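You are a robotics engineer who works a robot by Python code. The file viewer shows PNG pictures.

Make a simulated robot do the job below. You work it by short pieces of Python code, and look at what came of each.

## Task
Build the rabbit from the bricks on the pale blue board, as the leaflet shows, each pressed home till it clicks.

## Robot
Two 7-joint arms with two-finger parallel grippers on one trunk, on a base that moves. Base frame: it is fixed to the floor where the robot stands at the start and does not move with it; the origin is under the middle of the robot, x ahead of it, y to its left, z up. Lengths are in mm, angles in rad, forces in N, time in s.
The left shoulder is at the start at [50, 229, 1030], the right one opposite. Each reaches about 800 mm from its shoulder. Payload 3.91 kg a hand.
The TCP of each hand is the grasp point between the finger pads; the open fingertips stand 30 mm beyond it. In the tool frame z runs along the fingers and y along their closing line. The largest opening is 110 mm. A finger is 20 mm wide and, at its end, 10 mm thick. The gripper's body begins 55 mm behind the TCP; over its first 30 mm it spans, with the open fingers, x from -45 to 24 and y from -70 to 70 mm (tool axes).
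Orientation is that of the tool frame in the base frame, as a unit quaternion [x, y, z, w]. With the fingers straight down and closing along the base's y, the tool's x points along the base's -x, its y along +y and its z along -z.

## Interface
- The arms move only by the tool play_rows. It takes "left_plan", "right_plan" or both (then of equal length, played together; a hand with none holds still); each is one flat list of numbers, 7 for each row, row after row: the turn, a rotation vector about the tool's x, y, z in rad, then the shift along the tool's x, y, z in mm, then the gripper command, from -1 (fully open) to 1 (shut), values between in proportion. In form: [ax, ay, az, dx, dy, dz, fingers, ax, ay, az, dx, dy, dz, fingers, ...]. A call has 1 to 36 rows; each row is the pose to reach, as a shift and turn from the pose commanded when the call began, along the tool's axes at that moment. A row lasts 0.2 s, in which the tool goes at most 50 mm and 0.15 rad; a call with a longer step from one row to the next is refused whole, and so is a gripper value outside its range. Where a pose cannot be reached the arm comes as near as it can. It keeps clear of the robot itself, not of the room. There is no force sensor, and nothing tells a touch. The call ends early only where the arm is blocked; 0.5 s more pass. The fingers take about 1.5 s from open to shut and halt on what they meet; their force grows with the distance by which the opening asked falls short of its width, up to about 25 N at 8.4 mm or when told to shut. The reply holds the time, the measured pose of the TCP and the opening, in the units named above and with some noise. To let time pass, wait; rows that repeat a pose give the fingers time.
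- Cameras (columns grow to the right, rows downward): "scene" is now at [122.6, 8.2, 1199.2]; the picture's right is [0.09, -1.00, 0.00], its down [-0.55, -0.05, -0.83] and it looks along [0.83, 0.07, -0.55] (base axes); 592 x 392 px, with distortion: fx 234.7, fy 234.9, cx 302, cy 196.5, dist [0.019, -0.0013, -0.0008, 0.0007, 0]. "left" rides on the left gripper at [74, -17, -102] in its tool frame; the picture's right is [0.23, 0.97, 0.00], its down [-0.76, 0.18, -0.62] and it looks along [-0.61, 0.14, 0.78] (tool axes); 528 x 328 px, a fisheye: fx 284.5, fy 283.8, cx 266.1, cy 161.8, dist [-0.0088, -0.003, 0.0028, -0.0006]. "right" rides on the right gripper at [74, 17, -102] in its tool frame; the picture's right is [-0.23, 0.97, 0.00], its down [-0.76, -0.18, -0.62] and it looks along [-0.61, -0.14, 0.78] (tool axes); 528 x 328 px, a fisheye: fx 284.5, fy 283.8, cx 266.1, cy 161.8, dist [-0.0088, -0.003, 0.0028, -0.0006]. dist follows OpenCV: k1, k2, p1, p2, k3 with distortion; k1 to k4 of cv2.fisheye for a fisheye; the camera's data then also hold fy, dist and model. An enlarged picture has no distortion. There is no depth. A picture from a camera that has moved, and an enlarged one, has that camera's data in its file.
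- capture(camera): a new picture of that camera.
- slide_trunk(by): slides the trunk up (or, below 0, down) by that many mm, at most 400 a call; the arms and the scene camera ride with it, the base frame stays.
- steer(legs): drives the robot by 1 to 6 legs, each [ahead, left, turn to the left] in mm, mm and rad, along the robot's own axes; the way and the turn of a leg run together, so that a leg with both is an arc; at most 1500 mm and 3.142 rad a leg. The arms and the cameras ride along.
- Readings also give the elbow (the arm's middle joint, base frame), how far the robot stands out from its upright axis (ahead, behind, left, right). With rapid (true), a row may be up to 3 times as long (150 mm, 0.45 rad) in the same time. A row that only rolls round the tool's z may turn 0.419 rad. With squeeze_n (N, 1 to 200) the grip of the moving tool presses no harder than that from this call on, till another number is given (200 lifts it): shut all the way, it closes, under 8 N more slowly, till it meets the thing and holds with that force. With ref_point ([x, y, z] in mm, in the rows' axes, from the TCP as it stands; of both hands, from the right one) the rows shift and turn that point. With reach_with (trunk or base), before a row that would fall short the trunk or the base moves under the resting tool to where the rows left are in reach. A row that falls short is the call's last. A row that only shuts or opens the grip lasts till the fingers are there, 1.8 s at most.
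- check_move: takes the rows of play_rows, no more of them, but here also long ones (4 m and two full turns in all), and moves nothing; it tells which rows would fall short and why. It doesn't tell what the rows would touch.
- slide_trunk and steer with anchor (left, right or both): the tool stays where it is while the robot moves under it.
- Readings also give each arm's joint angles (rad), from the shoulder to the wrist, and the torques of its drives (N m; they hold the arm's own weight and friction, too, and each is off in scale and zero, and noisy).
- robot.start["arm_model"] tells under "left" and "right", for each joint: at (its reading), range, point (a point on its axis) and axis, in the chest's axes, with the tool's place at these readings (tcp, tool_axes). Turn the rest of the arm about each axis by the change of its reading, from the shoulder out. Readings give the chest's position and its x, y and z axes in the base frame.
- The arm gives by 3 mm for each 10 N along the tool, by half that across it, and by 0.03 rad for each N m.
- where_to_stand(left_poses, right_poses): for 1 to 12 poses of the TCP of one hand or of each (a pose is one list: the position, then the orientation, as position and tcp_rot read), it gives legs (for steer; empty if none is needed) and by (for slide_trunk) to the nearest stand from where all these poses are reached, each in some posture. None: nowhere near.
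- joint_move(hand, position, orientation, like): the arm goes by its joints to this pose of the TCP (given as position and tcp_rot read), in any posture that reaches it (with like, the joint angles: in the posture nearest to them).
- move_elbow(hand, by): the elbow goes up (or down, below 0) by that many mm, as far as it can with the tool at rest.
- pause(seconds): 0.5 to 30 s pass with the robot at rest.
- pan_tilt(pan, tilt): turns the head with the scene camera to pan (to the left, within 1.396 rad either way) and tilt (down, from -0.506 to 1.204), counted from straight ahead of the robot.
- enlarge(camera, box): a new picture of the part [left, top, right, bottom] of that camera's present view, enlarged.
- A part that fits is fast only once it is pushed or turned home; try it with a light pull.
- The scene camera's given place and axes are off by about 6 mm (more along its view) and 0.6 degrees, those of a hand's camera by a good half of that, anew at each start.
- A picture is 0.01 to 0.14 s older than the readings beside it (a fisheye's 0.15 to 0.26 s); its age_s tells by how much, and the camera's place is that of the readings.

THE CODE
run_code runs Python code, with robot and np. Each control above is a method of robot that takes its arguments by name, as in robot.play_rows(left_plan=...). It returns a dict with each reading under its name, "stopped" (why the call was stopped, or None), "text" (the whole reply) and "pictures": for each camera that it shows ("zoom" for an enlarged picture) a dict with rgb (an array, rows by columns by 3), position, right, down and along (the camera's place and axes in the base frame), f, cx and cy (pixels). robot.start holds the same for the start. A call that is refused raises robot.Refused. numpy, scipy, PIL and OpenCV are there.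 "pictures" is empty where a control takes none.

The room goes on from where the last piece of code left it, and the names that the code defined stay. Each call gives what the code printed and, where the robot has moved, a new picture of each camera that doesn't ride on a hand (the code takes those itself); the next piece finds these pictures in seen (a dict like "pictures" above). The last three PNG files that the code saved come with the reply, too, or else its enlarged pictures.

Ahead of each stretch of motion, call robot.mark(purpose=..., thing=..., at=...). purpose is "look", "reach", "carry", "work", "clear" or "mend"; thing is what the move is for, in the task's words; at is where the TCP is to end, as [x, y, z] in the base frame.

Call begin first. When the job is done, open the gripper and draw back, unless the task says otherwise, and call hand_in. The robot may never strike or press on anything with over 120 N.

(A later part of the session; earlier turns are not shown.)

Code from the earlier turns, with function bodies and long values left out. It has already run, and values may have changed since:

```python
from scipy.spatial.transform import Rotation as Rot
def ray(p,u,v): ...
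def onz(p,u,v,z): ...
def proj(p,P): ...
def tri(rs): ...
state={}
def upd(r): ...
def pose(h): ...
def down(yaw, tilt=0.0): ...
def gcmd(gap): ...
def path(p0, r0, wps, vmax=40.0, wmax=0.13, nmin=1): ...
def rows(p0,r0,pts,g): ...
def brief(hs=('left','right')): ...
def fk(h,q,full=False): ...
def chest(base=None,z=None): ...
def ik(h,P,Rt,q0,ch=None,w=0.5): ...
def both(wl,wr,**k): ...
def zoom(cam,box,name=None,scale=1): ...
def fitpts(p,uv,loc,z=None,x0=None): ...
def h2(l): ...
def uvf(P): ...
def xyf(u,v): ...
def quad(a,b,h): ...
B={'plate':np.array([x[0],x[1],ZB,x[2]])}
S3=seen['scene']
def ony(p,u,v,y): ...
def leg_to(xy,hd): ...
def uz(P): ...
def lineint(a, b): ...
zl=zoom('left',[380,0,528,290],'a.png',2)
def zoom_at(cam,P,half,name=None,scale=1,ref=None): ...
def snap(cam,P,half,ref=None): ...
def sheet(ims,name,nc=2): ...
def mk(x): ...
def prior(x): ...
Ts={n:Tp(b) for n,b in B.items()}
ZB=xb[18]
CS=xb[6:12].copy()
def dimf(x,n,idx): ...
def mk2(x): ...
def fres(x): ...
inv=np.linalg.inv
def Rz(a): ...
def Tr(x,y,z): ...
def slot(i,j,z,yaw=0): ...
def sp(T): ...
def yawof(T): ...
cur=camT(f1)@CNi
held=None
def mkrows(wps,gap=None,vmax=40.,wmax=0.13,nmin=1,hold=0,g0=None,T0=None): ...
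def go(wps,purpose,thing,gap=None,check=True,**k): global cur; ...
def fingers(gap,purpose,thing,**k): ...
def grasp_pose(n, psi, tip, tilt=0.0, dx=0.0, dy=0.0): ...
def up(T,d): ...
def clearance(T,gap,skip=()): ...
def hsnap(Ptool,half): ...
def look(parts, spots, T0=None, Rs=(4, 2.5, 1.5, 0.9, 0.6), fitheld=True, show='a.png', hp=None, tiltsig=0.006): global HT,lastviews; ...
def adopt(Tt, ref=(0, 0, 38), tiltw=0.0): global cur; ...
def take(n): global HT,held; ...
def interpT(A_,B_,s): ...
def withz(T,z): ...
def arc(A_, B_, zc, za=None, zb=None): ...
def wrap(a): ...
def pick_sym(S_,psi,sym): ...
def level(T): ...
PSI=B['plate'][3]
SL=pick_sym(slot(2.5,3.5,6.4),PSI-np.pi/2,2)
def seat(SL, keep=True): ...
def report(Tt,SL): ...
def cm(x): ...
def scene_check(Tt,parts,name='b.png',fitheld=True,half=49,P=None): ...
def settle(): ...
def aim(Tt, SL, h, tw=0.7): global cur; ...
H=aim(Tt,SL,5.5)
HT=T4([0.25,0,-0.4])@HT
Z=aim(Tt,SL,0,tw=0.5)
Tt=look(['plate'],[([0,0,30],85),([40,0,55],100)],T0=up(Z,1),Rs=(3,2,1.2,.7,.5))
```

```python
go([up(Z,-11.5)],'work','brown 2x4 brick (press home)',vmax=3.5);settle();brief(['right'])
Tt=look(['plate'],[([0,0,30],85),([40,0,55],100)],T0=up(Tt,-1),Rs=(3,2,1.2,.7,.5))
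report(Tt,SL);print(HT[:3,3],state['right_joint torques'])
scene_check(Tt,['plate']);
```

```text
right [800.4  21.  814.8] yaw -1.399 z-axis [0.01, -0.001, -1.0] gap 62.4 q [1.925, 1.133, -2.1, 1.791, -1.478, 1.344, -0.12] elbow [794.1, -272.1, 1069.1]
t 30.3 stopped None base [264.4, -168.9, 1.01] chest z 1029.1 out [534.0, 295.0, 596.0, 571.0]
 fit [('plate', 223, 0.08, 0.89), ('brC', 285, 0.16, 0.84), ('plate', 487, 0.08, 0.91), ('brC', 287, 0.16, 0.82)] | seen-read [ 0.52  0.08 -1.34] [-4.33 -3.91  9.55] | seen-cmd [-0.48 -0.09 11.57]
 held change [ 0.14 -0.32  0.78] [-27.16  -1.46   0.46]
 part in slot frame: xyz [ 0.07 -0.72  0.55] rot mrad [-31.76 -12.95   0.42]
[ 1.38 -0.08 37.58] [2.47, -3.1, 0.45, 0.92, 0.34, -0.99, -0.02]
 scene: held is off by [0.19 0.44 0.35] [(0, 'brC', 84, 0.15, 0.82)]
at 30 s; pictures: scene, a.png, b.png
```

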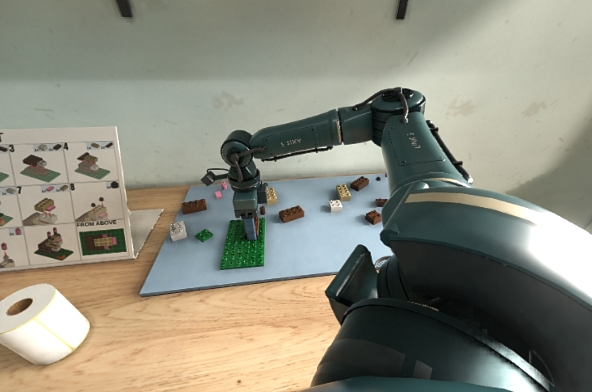

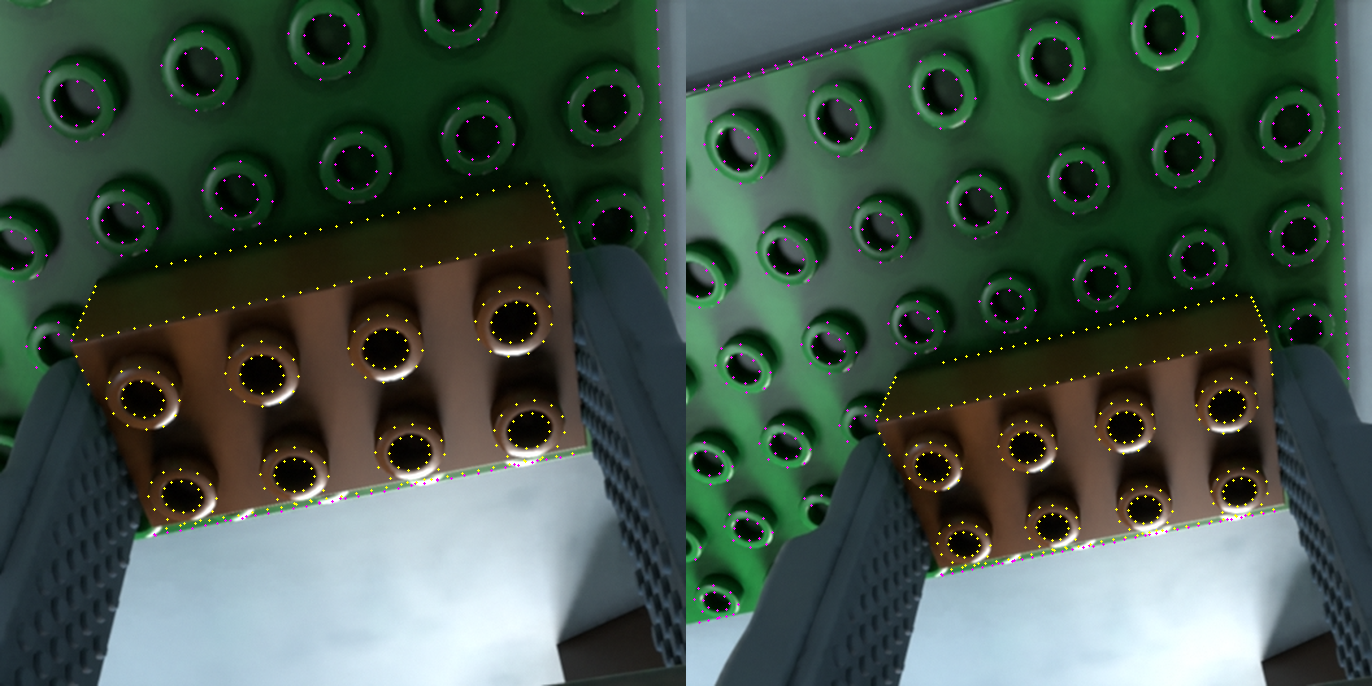

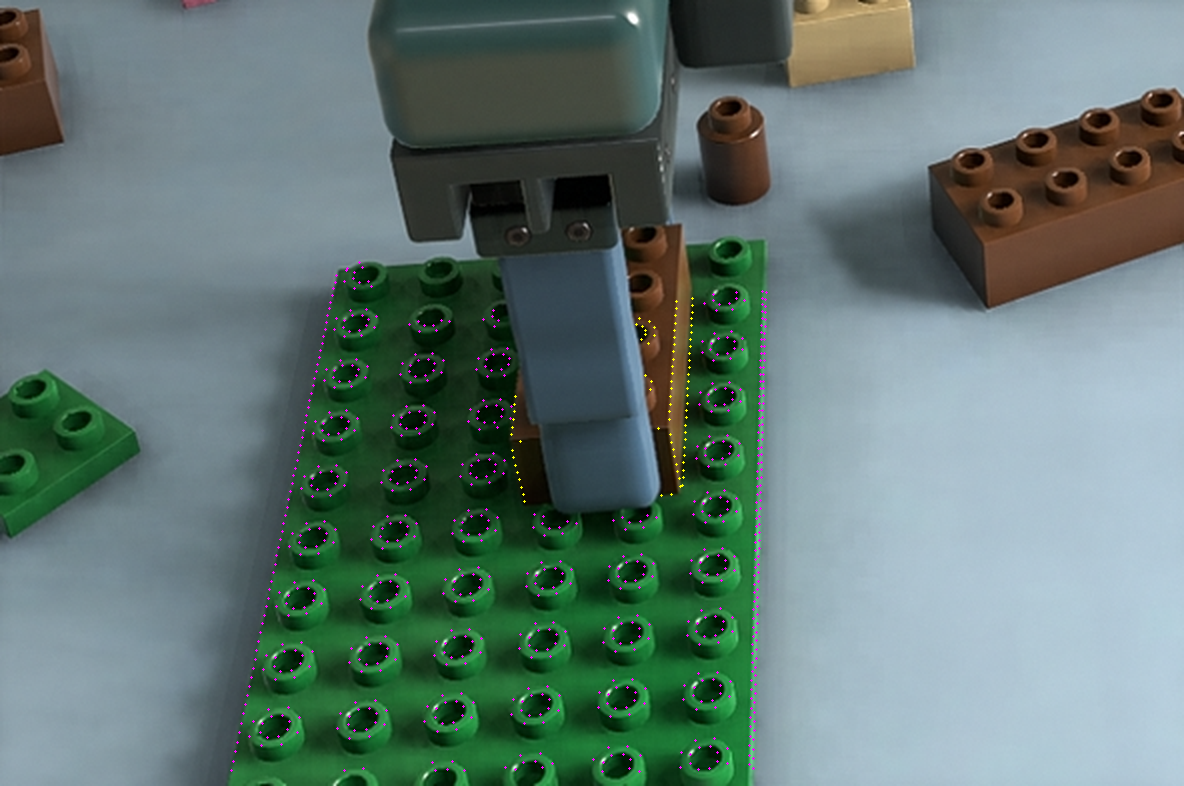

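```python
HT0=T4([1.72,-0.2,38.4],Rot.from_matrix(HT[:3,:3])*Rot.from_rotvec([0.027,0,0]));HT=HT0.copy()
go([up(Z,-14)],'work','brown 2x4 brick (press home)',vmax=3.5);settle()
hp=[1,1,1,.004,.004,.004]
Tt=look(['plate'],[([0,0,30],85),([40,0,55],100)],T0=up(Tt,-.3),Rs=(1.2,.7,.5),hp=hp,show=None)
report(Tt,SL);print(HT[:3,3],Tt[:3,3],state['right_joint torques'])
go([up(Z,2.5)],'work','brown 2x4 brick (light pull)',vmax=8);settle()
Tt=look(['plate'],[([0,0,30],85),([40,0,55],100)],T0=up(Tt,.3),Rs=(2,1.2,.7,.5),hp=hp)
report(Tt,SL);print(HT[:3,3],Tt[:3,3],state['right_joint torques']);brief(['right'])
scene_check(Tt,['plate','brB','grn']);
```

```text
fit [('plate', 222, 0.08, 0.89), ('brC', 284, 0.13, 0.89), ('plate', 485, 0.09, 0.91), ('brC', 286, 0.12, 0.92)] | seen-read [-0.31 -0.51  1.38] [-4.02 -2.61  9.45] | seen-cmd [-0.42  0.02 13.61]
 held change [0.04 0.14 0.79] [-0.23  4.07  3.22]
 part in slot frame: xyz [ 0.05 -0.2   0.05] rot mrad [-6.66 -8.62  3.01]
[ 1.86 -0.16 37.61] [801.42  20.46 814.4 ] [0.74, -3.83, -0.38, 1.19, 0.38, -1.64, -0.03]
 fit [('plate', 222, 0.08, 0.9), ('brC', 289, 0.13, 0.91), ('plate', 485, 0.09, 0.91), ('brC', 284, 0.12, 0.94)] | seen-read [ 1.25 -0.77 -4.19] [-5.45 -0.2  10.46] | seen-cmd [-0.4   0.03 -2.9 ]
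 held change [-0.02 -0.04  0.08] [-2.44  0.59 -0.09]
 part in slot frame: xyz [ 0.05 -0.25  0.12] rot mrad [-9.7  -7.79  2.99]
[ 1.83 -0.18 37.53] [801.44  20.47 814.38] [10.55, -2.67, 6.25, -0.42, 0.0, -0.15, -0.01]
right [800.4  20.6 819.3] yaw -1.402 z-axis [0.009, -0.008, -1.0] gap 62.4 q [1.929, 1.136, -2.091, 1.796, -1.475, 1.36, -0.117] elbow [792.2, -271.4, 1070.4]
t 32.7 stopped None base [264.4, -168.9, 1.01] chest z 1028.5 out [535.0, 295.0, 595.0, 572.0]
 scene: held is off by [1.68 0.72 1.99] [(0, 'brC', 81, 0.12, 0.94)]
at 33 s; pictures: scene, a.png, b.png
```

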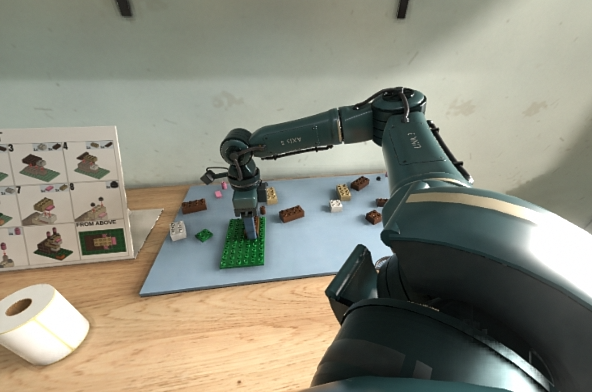

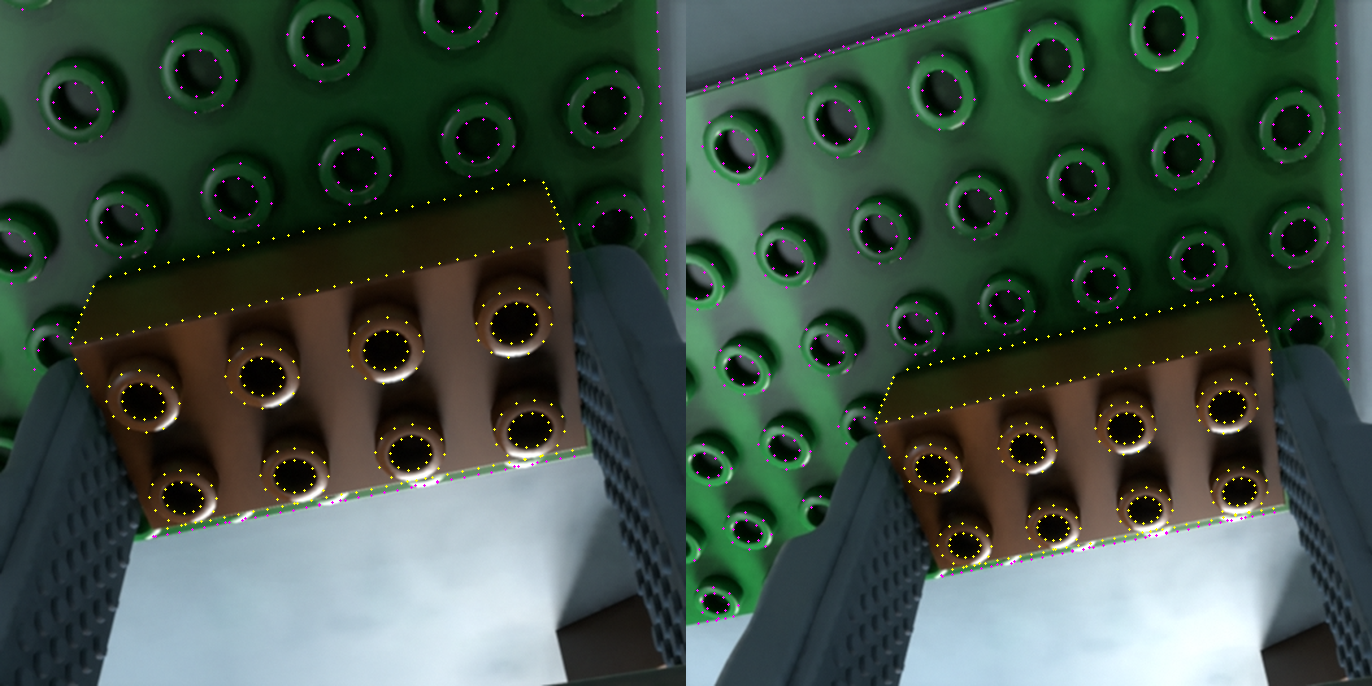

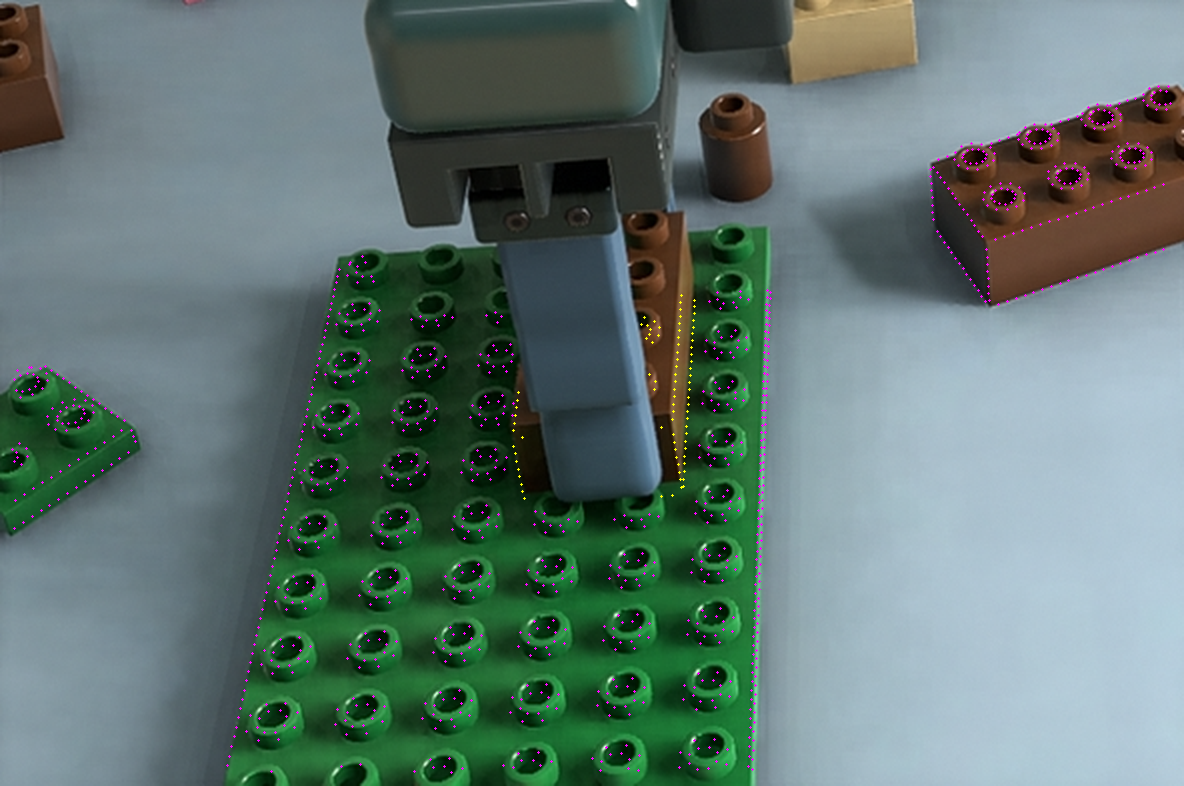

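```python
built=['plate']
def letgo(Z,SL,gap,thing):
    global held
    go([up(Z,-0.8)],'clear',thing,nmin=1,check=False)
    fingers(gap,'clear',thing)
    Ts[held]=SL.copy();built.append(held);held=None
def top(): return max(Ts[n][2,3]+GE[n]['h']+4.4 for n in built)
def reach(n,G,gap,thing,hov=30,zc=None,near=(),half=95):
    print(' clearance',clearance(G,gap,[n]))
    H=up(G,hov);zc=zc or max(top(),ZB+24)+30+22
    go(arc(cur,H,max(zc,H[2,3]+12)),'reach',thing,gap=gap,g0=2);settle();brief(['right'])
    Tt=look([n]+list(near),[([0,0,55],half)],Rs=(6,4,2.5,1.5,.9,.6));adopt(Tt);return Tt
letgo(Z,SL,74,'brown 2x4 brick')
n='brD';G=grasp_pose(n,B[n][3]-np.pi/2,8.5)
reach(n,G,76,'brown 2x4 brick',near=['tan2','slope']);
```

```text
clearance {'tan2': 8.5}
right [1047.  -284.3  841.7] yaw -2.286 z-axis [0.002, -0.01, -1.0] gap 75.5 q [1.991, 1.545, -1.995, 0.955, -1.571, 1.576, -0.435] elbow [764.1, -388.2, 1030.0]
t 37.4 stopped None base [264.4, -168.9, 1.01] chest z 1026.7 out [452.0, 295.0, 595.0, 782.0]
 fit [('brD', 319, 0.12, 0.78), ('tan2', 35, 0.12, 0.91), ('slope', 8, 0.3, 0.5)] | seen-read [ 3.66 -0.35 -0.21] [-1.41 -0.8  -2.12] | seen-cmd [ 2.8  -0.82  2.07]
 seen-cmd rot (base axes, mrad) [-11.07  -4.15   8.27]
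at 37 s; pictures: scene, a.png
```

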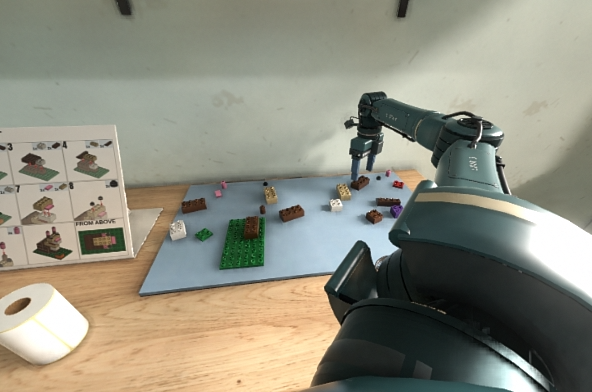

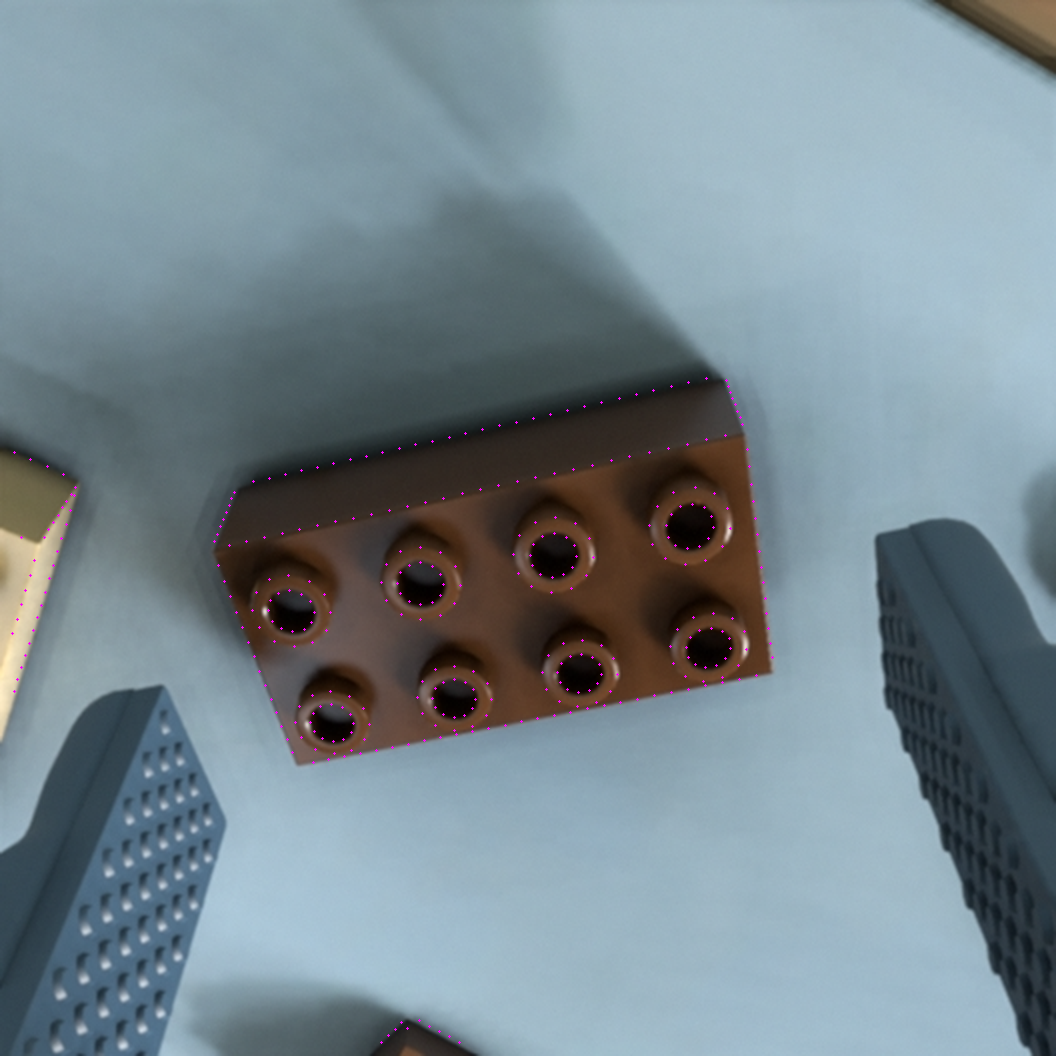

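```python
def adopt(Tt,ref=(0,0,38),tiltw=0.6):
    global cur
    d=Rot.from_matrix(Tt[:3,:3]@cur[:3,:3].T).as_rotvec();print(' seen-cmd rot (base axes, mrad)',d*1000)
    R=Rot.from_rotvec(d*[tiltw,tiltw,1]).as_matrix()@cur[:3,:3]
    ref=np.array(ref,float);cur=T4(ap(Tt,ref[None])[0]-R@ref,R)
adopt(cur@Tx([0,0,38,0,0,0])@T4([0,0,0],Rot.from_rotvec(cur[:3,:3].T@[-.011,-.004,0]))@Tr(0,0,-38))
def grab(n,G,thing,**k):
    go([up(G,14),G],'reach',thing,vmax=14)
    fingers(0,'reach',thing,**k);take(n);print(' gap',state['right_finger_gap'])
def bring(S_,psi,sym,thing,h=10,zc=None,spots=None,lift=38):
    global SL,Tt
    SL=pick_sym(S_,psi,sym);H=up(seat(SL,False),h)
    under=HT[2,3]
    zc=zc or max(top()+14+under,cur[2,3]+lift+10,H[2,3]+12)
    go(arc(cur,H,zc),'carry',thing);settle();brief(['right']);print(state['right_joint torques'])
    Tt=look(built,spots or [([0,0,30],85),([40,0,55],110)],T0=cur,Rs=(5,3,2,1.2,.7,.5),hp=[1.5,1.5,1.5,.008,.008,.01])
    report(Tt,SL);print(' in hand',HT[:3,3])
grab(n,G,'brown 2x4 brick')
bring(slot(2.5,1.5,6.4),PSI-np.pi/2,2,'brown 2x4 brick',h=27)
scene_check(Tt,built);
```

```text
seen-cmd rot (base axes, mrad) [-11.  -4.   0.]
 gap 62.4
right [795.1  58.5 841.8] yaw -1.412 z-axis [-0.001, -0.004, -1.0] gap 62.4 q [1.885, 1.033, -1.965, 1.695, -1.426, 1.435, -0.098] elbow [793.4, -237.3, 1071.6]
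t 43.4 stopped None base [264.4, -168.9, 1.01] chest z 1024.3 out [564.0, 295.0, 595.0, 554.0]
[12.01, -1.62, 6.4, -0.69, -0.01, -0.11, -0.03]
 fit [('plate', 299, 0.08, 0.95), ('brC', 130, 0.12, 0.92), ('brD', 294, 0.12, 0.93), ('plate', 503, 0.08, 0.94), ('brC', 130, 0.12, 0.87), ('brD', 289, 0.11, 0.91)] | seen-read [ 2.72  0.3  -0.49] [ 1.66  2.17 10.26] | seen-cmd [ 1.6   4.09 -0.43]
 held change [-0.   -0.51  0.22] [-7.65 -2.64  2.38]
 part in slot frame: xyz [ 2.22  3.24 26.79] rot mrad [ -8.26  -1.96 -11.42]
 in hand [-0.51 -0.   38.28]
 scene: held is off by [0.17 0.09 0.23] [(0, 'brD', 129, 0.15, 0.78)]
at 43 s; pictures: scene, a.png, b.png
```

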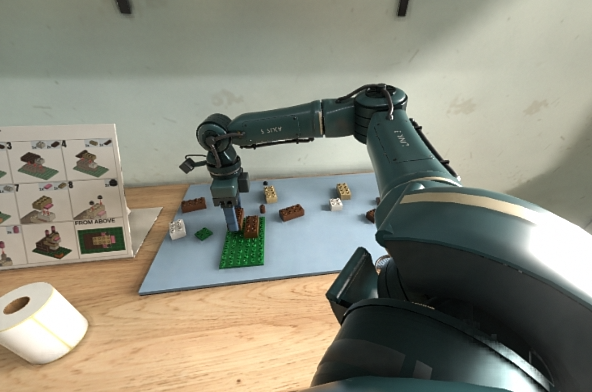

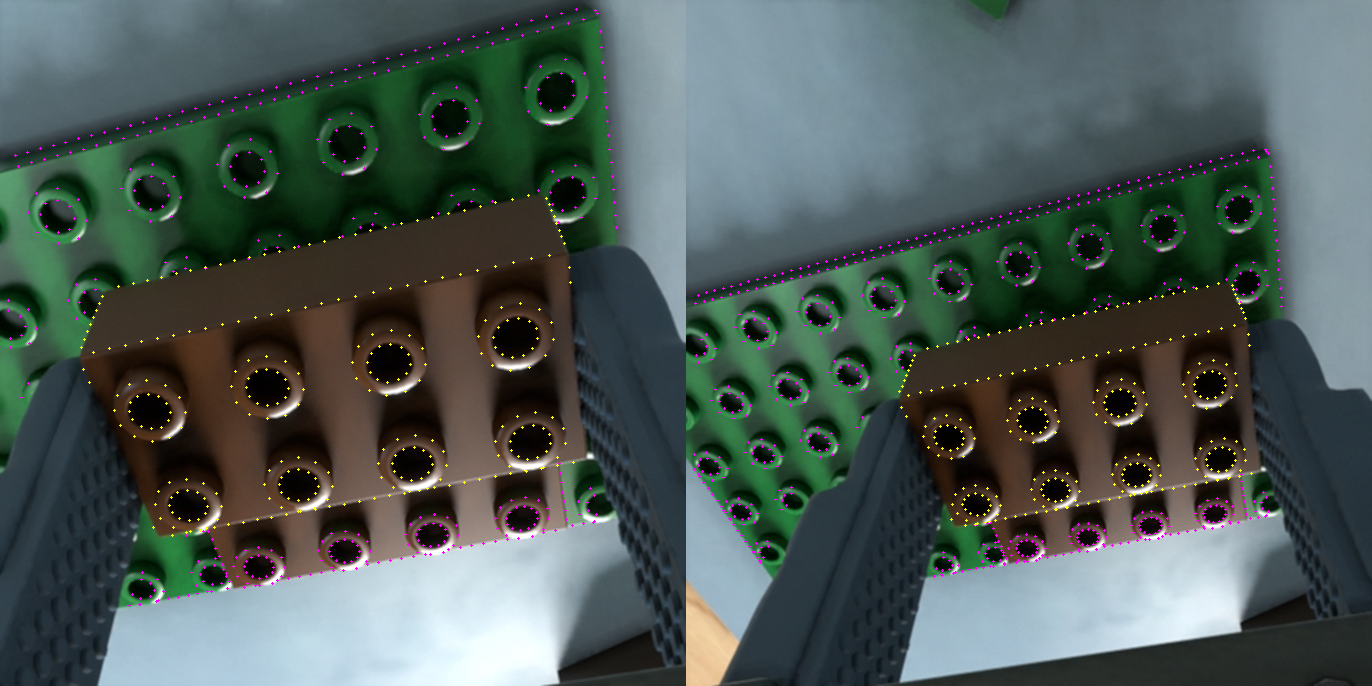

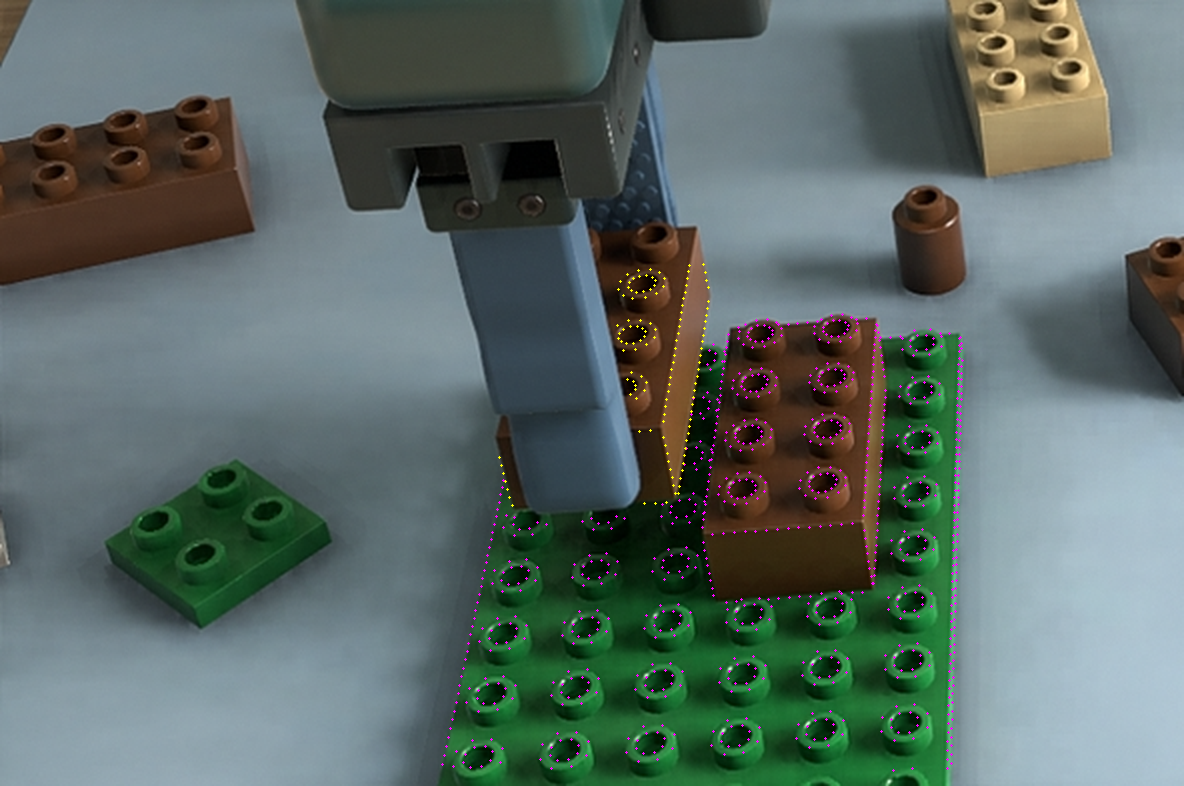

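```python
def lower(thing,side=(0,0),h=6.0,spots=None,hs=20):
    global Tt
    Z=aim(Tt,SL,0);s=Ts['plate'][:3,:3]@[side[0],side[1],0]
    w=[Tr(*s)@up(Z,hs)] if any(side) else []
    go(w+[Tr(*(s*0.2))@up(Z,h)],'carry',thing,vmax=10,nmin=2);settle()
    Tt=look(built,spots or [([0,0,30],85),([40,0,55],110)],T0=cur,Rs=(1.5,1,.6,.45),hp=[.7,.7,.7,.004,.004,.004])
    E=report(Tt,SL);print(' in hand',HT[:3,3]);return E
def press(depth,thing,spots=None,tw=0.4):
    global Tt,Z
    Z=aim(Tt,SL,0,tw=tw)
    go([up(Z,3.5),up(Z,-depth)],'work',thing+' (press home)',vmax=3.5,check=False);settle();print(state['right_joint torques'])
    Tt=look(built,spots or [([0,0,30],85),([40,0,55],110)],T0=Z,Rs=(2.5,1.5,1,.6,.45),hp=[.7,.7,1,.004,.004,.004])
    E=report(Tt,SL);print(' in hand',HT[:3,3]);return E
E=lower('brown 2x4 brick',side=(0,1.5))
if np.abs(E[:2,3]).max()<1.2:
    E=press(14,'brown 2x4 brick');scene_check(Tt,built)
```

```text
fit [('plate', 263, 0.08, 0.92), ('brC', 227, 0.12, 0.93), ('brD', 292, 0.11, 0.9), ('plate', 434, 0.08, 0.93), ('brC', 233, 0.1, 0.89), ('brD', 280, 0.09, 0.94)] | seen-read [ 2.4  -0.64 -0.52] [-0.41  2.81 10.1 ] | seen-cmd [-0.85 -0.76  0.15]
 held change [-0.05  0.04  0.09] [-1.04  2.13 -1.02]
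 part in slot frame: xyz [-0.94 -0.14  6.24] rot mrad [-0.01 -0.43 -3.9 ]
 in hand [-0.47 -0.05 38.19]
[2.41, -2.59, -0.04, 0.24, -0.15, -1.5, -0.05]
 fit [('plate', 238, 0.07, 0.92), ('brC', 242, 0.11, 0.9), ('brD', 291, 0.12, 0.87), ('plate', 417, 0.08, 0.93), ('brC', 254, 0.11, 0.88), ('brD', 279, 0.1, 0.93)] | seen-read [ 3.15 -0.93 -0.42] [-1.54  3.05 11.36] | seen-cmd [-0.02 -0.1  14.2 ]
 held change [-0.06 -0.17 -0.16] [-2.87  1.13  0.16]
 part in slot frame: xyz [ 0.07 -0.17  0.04] rot mrad [-0.13 -3.66  2.29]
 in hand [-0.65 -0.11 38.34]
 scene: held is off by [0.   0.12 0.06] [(0, 'brD', 75, 0.12, 0.8)]
at 47 s; pictures: scene, a.png, b.png
```

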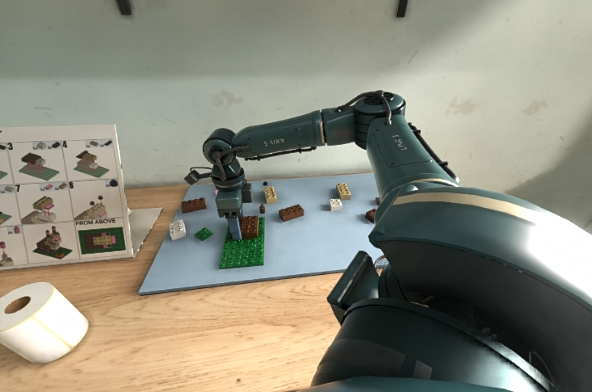

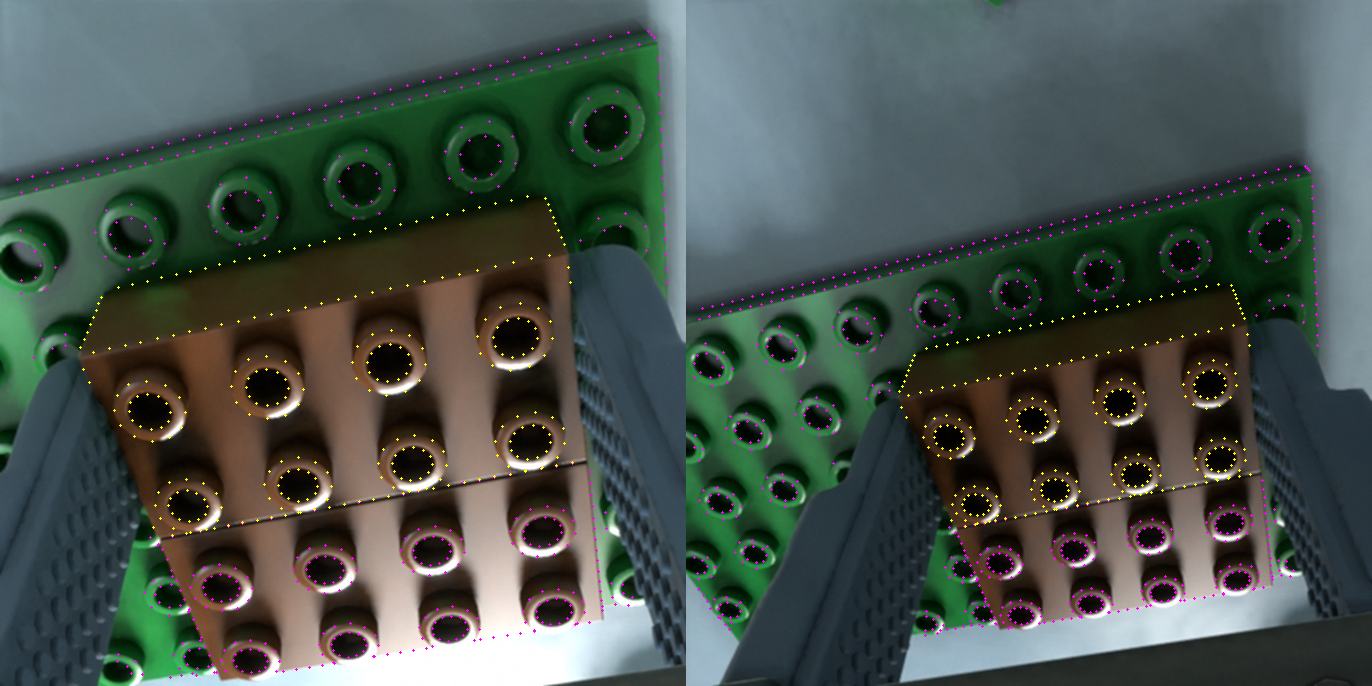

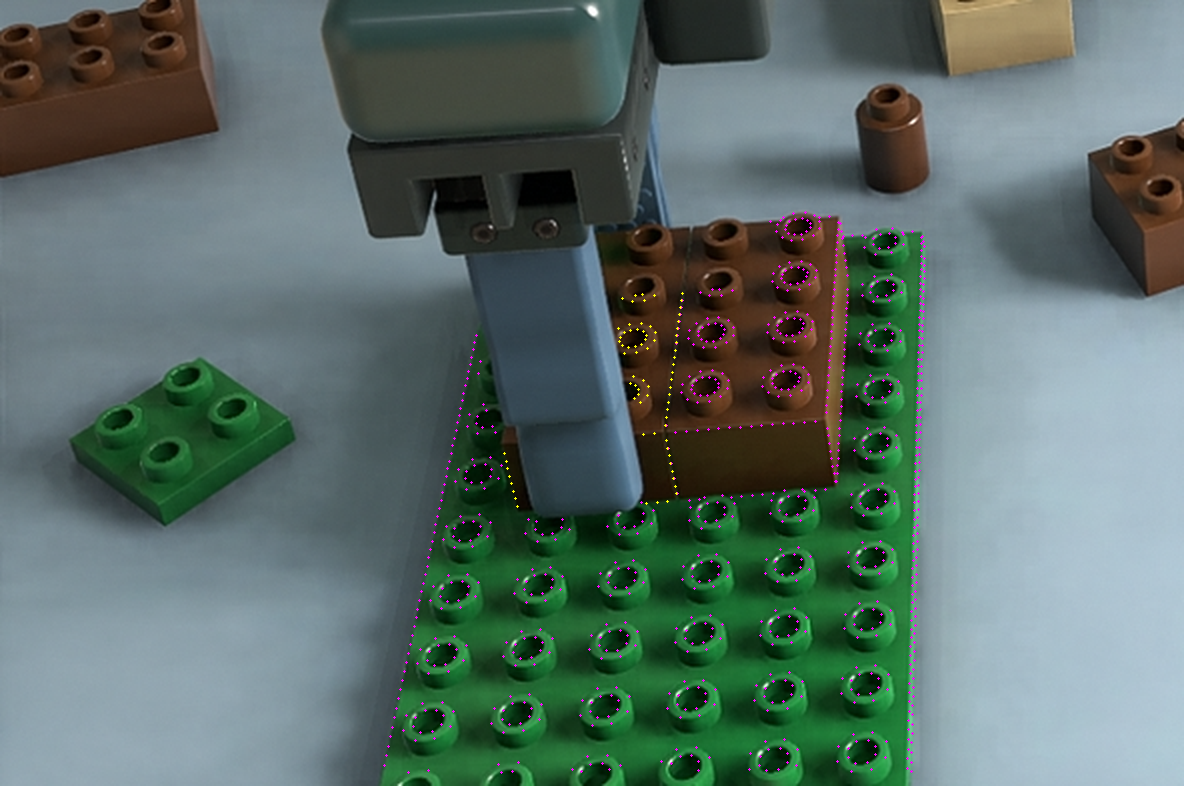

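```python
def pull(thing,d=1.5,spots=None):
    global Tt
    z0=(inv(SL)@Tt@HT)[2,3]
    go([up(Z,d)],'work',thing+' (light pull)',vmax=9,check=False);settle()
    Tt=look(built,spots or [([0,0,30],85),([40,0,55],110)],T0=Tt,Rs=(2,1,.6,.45),hp=[.7,.7,1,.004,.004,.004],show='c.png')
    E=report(Tt,SL);ok=E[2,3]<z0+0.45 and abs(E[2,3])<0.8
    print(' HOLDS' if ok else ' NOT SURE');return ok
if pull('brown 2x4 brick'):
    letgo(Z,SL,74,'brown 2x4 brick')
    n='br22';G=grasp_pose(n,B[n][3],8.5)
    reach(n,G,46,'brown 2x2 brick',near=['pur','slope']);
```

```text
fit [('plate', 239, 0.11, 0.91), ('brC', 249, 0.11, 0.89), ('brD', 290, 0.12, 0.87), ('plate', 416, 0.12, 0.88), ('brC', 253, 0.1, 0.88), ('brD', 274, 0.09, 0.93)] | seen-read [ 0.58  0.03 -0.49] [-6.27  5.88 13.06] | seen-cmd [-0.02 -0.06 -1.19]
 held change [0.   0.02 0.05] [-0.92  0.82 -0.42]
 part in slot frame: xyz [ 0.09 -0.05  0.19] rot mrad [ 0.49 -2.97  1.67]
 HOLDS
 clearance {}
right [ 872.9 -299.9  840.6] yaw -0.951 z-axis [-0.003, -0.001, -1.0] gap 45.4 q [1.869, 2.08, -1.721, 1.883, -1.674, 1.726, -1.374] elbow [653.5, -503.6, 985.9]
t 53.5 stopped None base [264.4, -168.9, 1.01] chest z 1029.6 out [452.0, 295.0, 595.0, 633.0]
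 fit [('br22', 204, 0.09, 0.92), ('pur', 124, 0.1, 0.86), ('slope', 37, 0.05, 1.0)] | seen-read [ 1.87 -1.68  0.99] [ 3.72  3.24 -2.87] | seen-cmd [ 3.55 -1.28  1.99]
 seen-cmd rot (base axes, mrad) [-0.19  9.15 12.95]
at 54 s; pictures: scene, c.png, a.png
```

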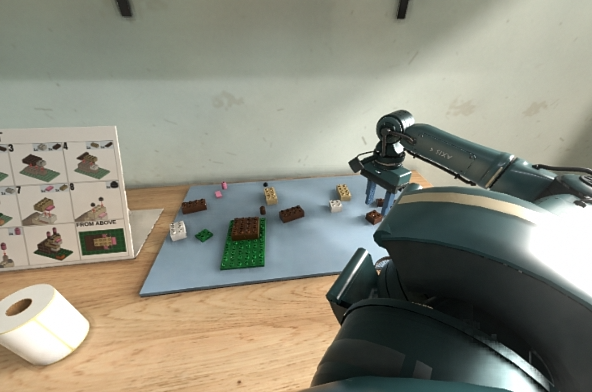

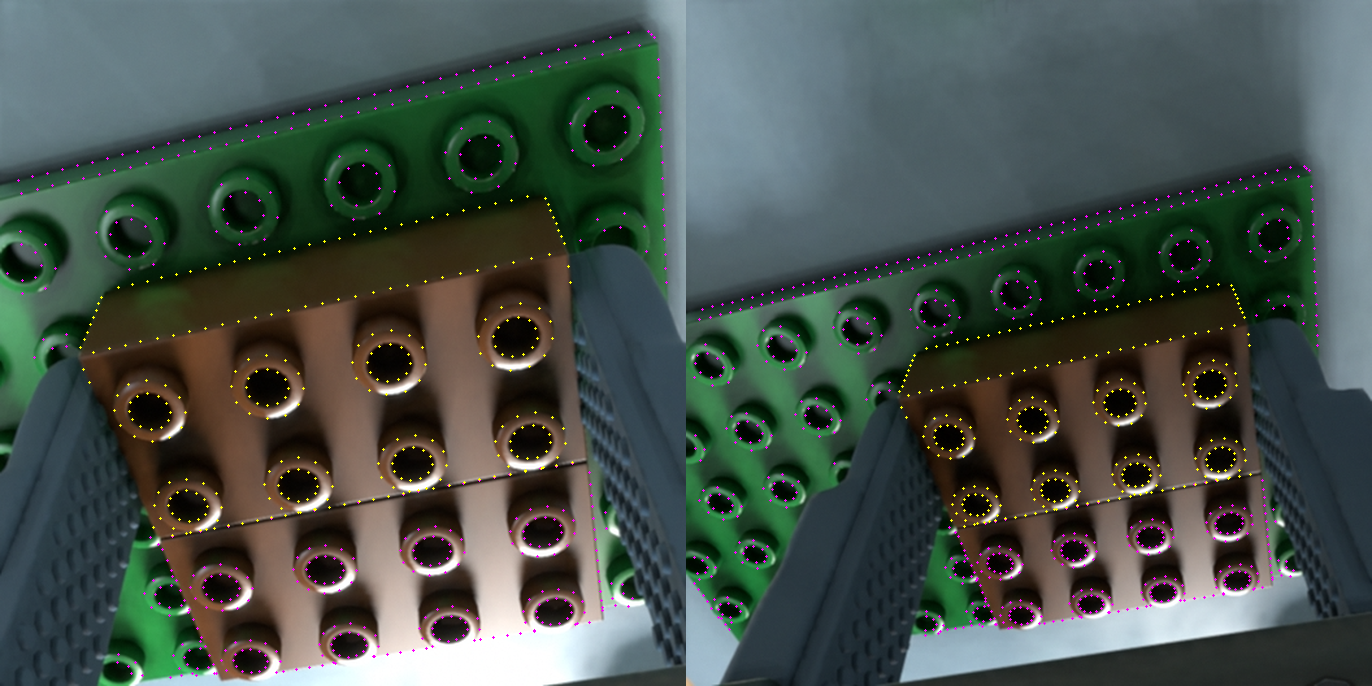

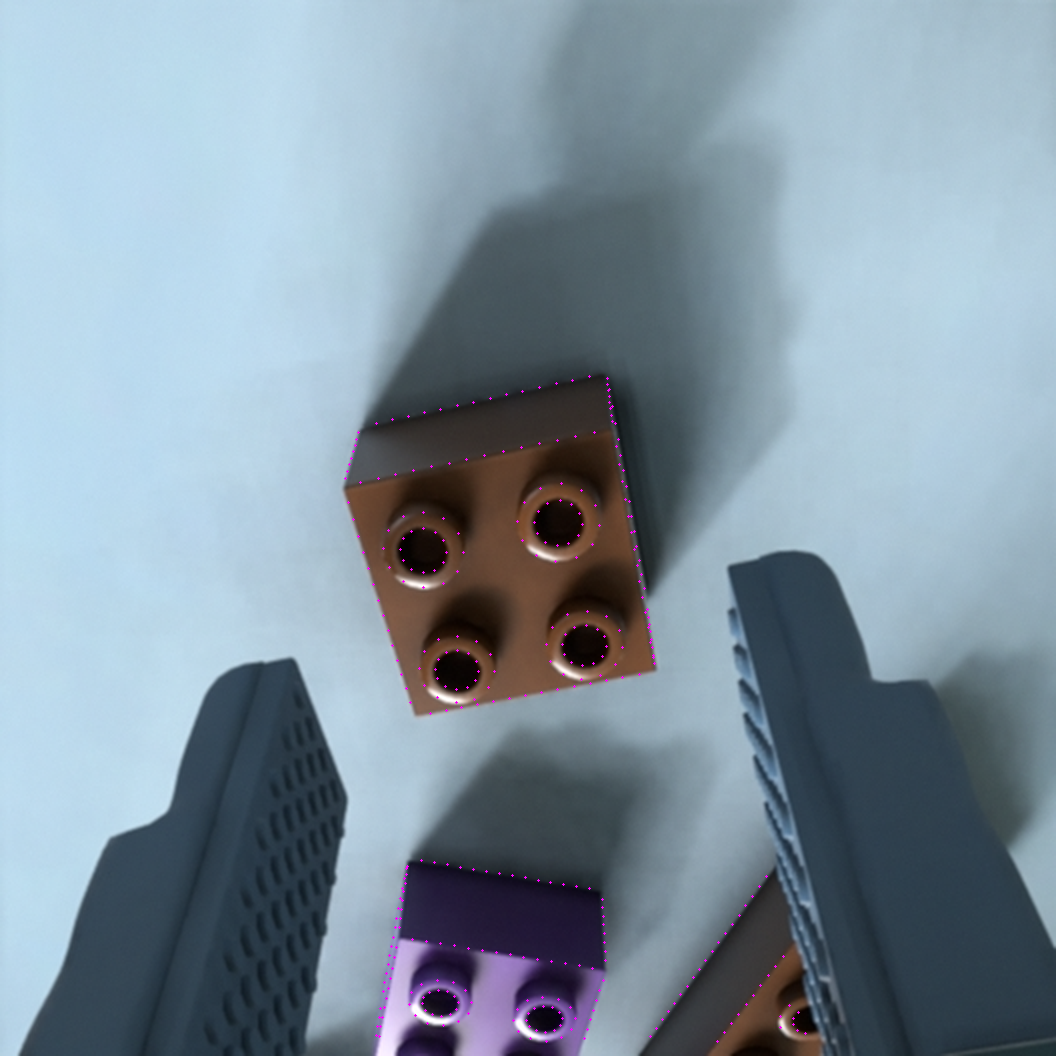

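```python
P,e=tri([ray(S3,467,224),ray(zl,*h2((828,900)))]);print('cup top',P,uvf(P),e);CUP=P
P,e=tri([ray(S3,545,240),ray(zl,*h2((712,958)))]);print('tape top',P,e)
def armpts(q=None):
    q=state['right_joint angles'] if q is None else q
    c,C=chest();P,M,pts=fk('right',q,True);return [c+C@pts[i] for i in (1,3,5)]
def segd(a,b,p):
    t=np.clip((p-a)@(b-a)/((b-a)@(b-a)),0,1);return np.linalg.norm(a+t*(b-a)-p)
def cupgap():
    s,e,w=armpts();ring=[CUP+[45*np.cos(a),45*np.sin(a),0] for a in np.arange(12)*np.pi/6]
    return round(min(min(segd(s,e,p),segd(e,w,p)) for p in ring)-70)
print(armpts(),cupgap())
```

```text
cup top [ 628.71 -281.15  850.94] [ 563.51 -395.95] [3.2, 3.2]
tape top [ 622.45 -441.17  834.34] [3.5, 3.5]
[array([ 486.84, -246.24, 1029.6 ]), array([ 657.35, -502.41,  987.43]), array([ 874.74, -299.12, 1030.19])] 100
at 54 s; pictures: none, as the robot has not moved
```

```python
th='brown 2x2 brick'
grab(n,G,th)
bring(slot(5.5,2.5,6.4),PSI,4,th,h=27)
E=lower(th,side=(-1.5,0));scene_check(Tt,built);print(cupgap())
```

```text
gap 30.6
right [749.3  33.3 839.5] yaw 0.162 z-axis [0.004, -0.002, -1.0] gap 30.6 q [1.756, 1.126, -1.789, 1.916, -1.517, 1.497, -1.511] elbow [794.4, -261.5, 1053.9]
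t 59.0 stopped None base [264.4, -168.9, 1.01] chest z 1027.5 out [484.0, 295.0, 595.0, 567.0]
[11.03, -0.62, 6.33, -0.13, -0.01, -0.1, -0.03]
 fit [('plate', 321, 0.12, 0.96), ('brC', 116, 0.08, 0.93), ('brD', 74, 0.05, 0.97), ('br22', 163, 0.1, 0.96), ('plate', 534, 0.1, 0.93), ('brC', 115, 0.09, 0.91), ('brD', 74, 0.08, 0.81), ('br22', 162, 0.08, 0.93)] | seen-read [ 0.66  1.1  -0.69] [ 2.08  4.91 12.04] | seen-cmd [ 0.96  3.6  -2.86]
 held change [-0.07 -0.16  0.65] [-2.98 -7.44  1.71]
 part in slot frame: xyz [ 1.3   3.13 24.79] rot mrad [ -5.76  -3.21 -11.77]
 in hand [ 0.07 -0.16 37.85]
 fit [('plate', 294, 0.13, 0.93), ('brC', 83, 0.08, 0.99), ('brD', 63, 0.06, 1.0), ('br22', 163, 0.1, 0.96), ('plate', 503, 0.1, 0.95), ('brC', 81, 0.07, 0.96), ('brD', 62, 0.07, 0.9), ('br22', 161, 0.08, 0.96)] | seen-read [ 1.99  0.77 -0.28] [-0.26  5.15 12.74] | seen-cmd [-1.37 -0.12  0.71]
 held change [ 0.08  0.04 -0.01] [ 1.55 -2.58 -0.62]
 part in slot frame: xyz [-1.52  0.04  6.69] rot mrad [-2.81 -5.43 -3.66]
 in hand [-0.01 -0.12 37.87]
 scene: held is off by [0.09 0.07 0.11] [(0, 'br22', 150, 0.08, 0.94)]
112
at 61 s; pictures: scene, a.png, b.png
```

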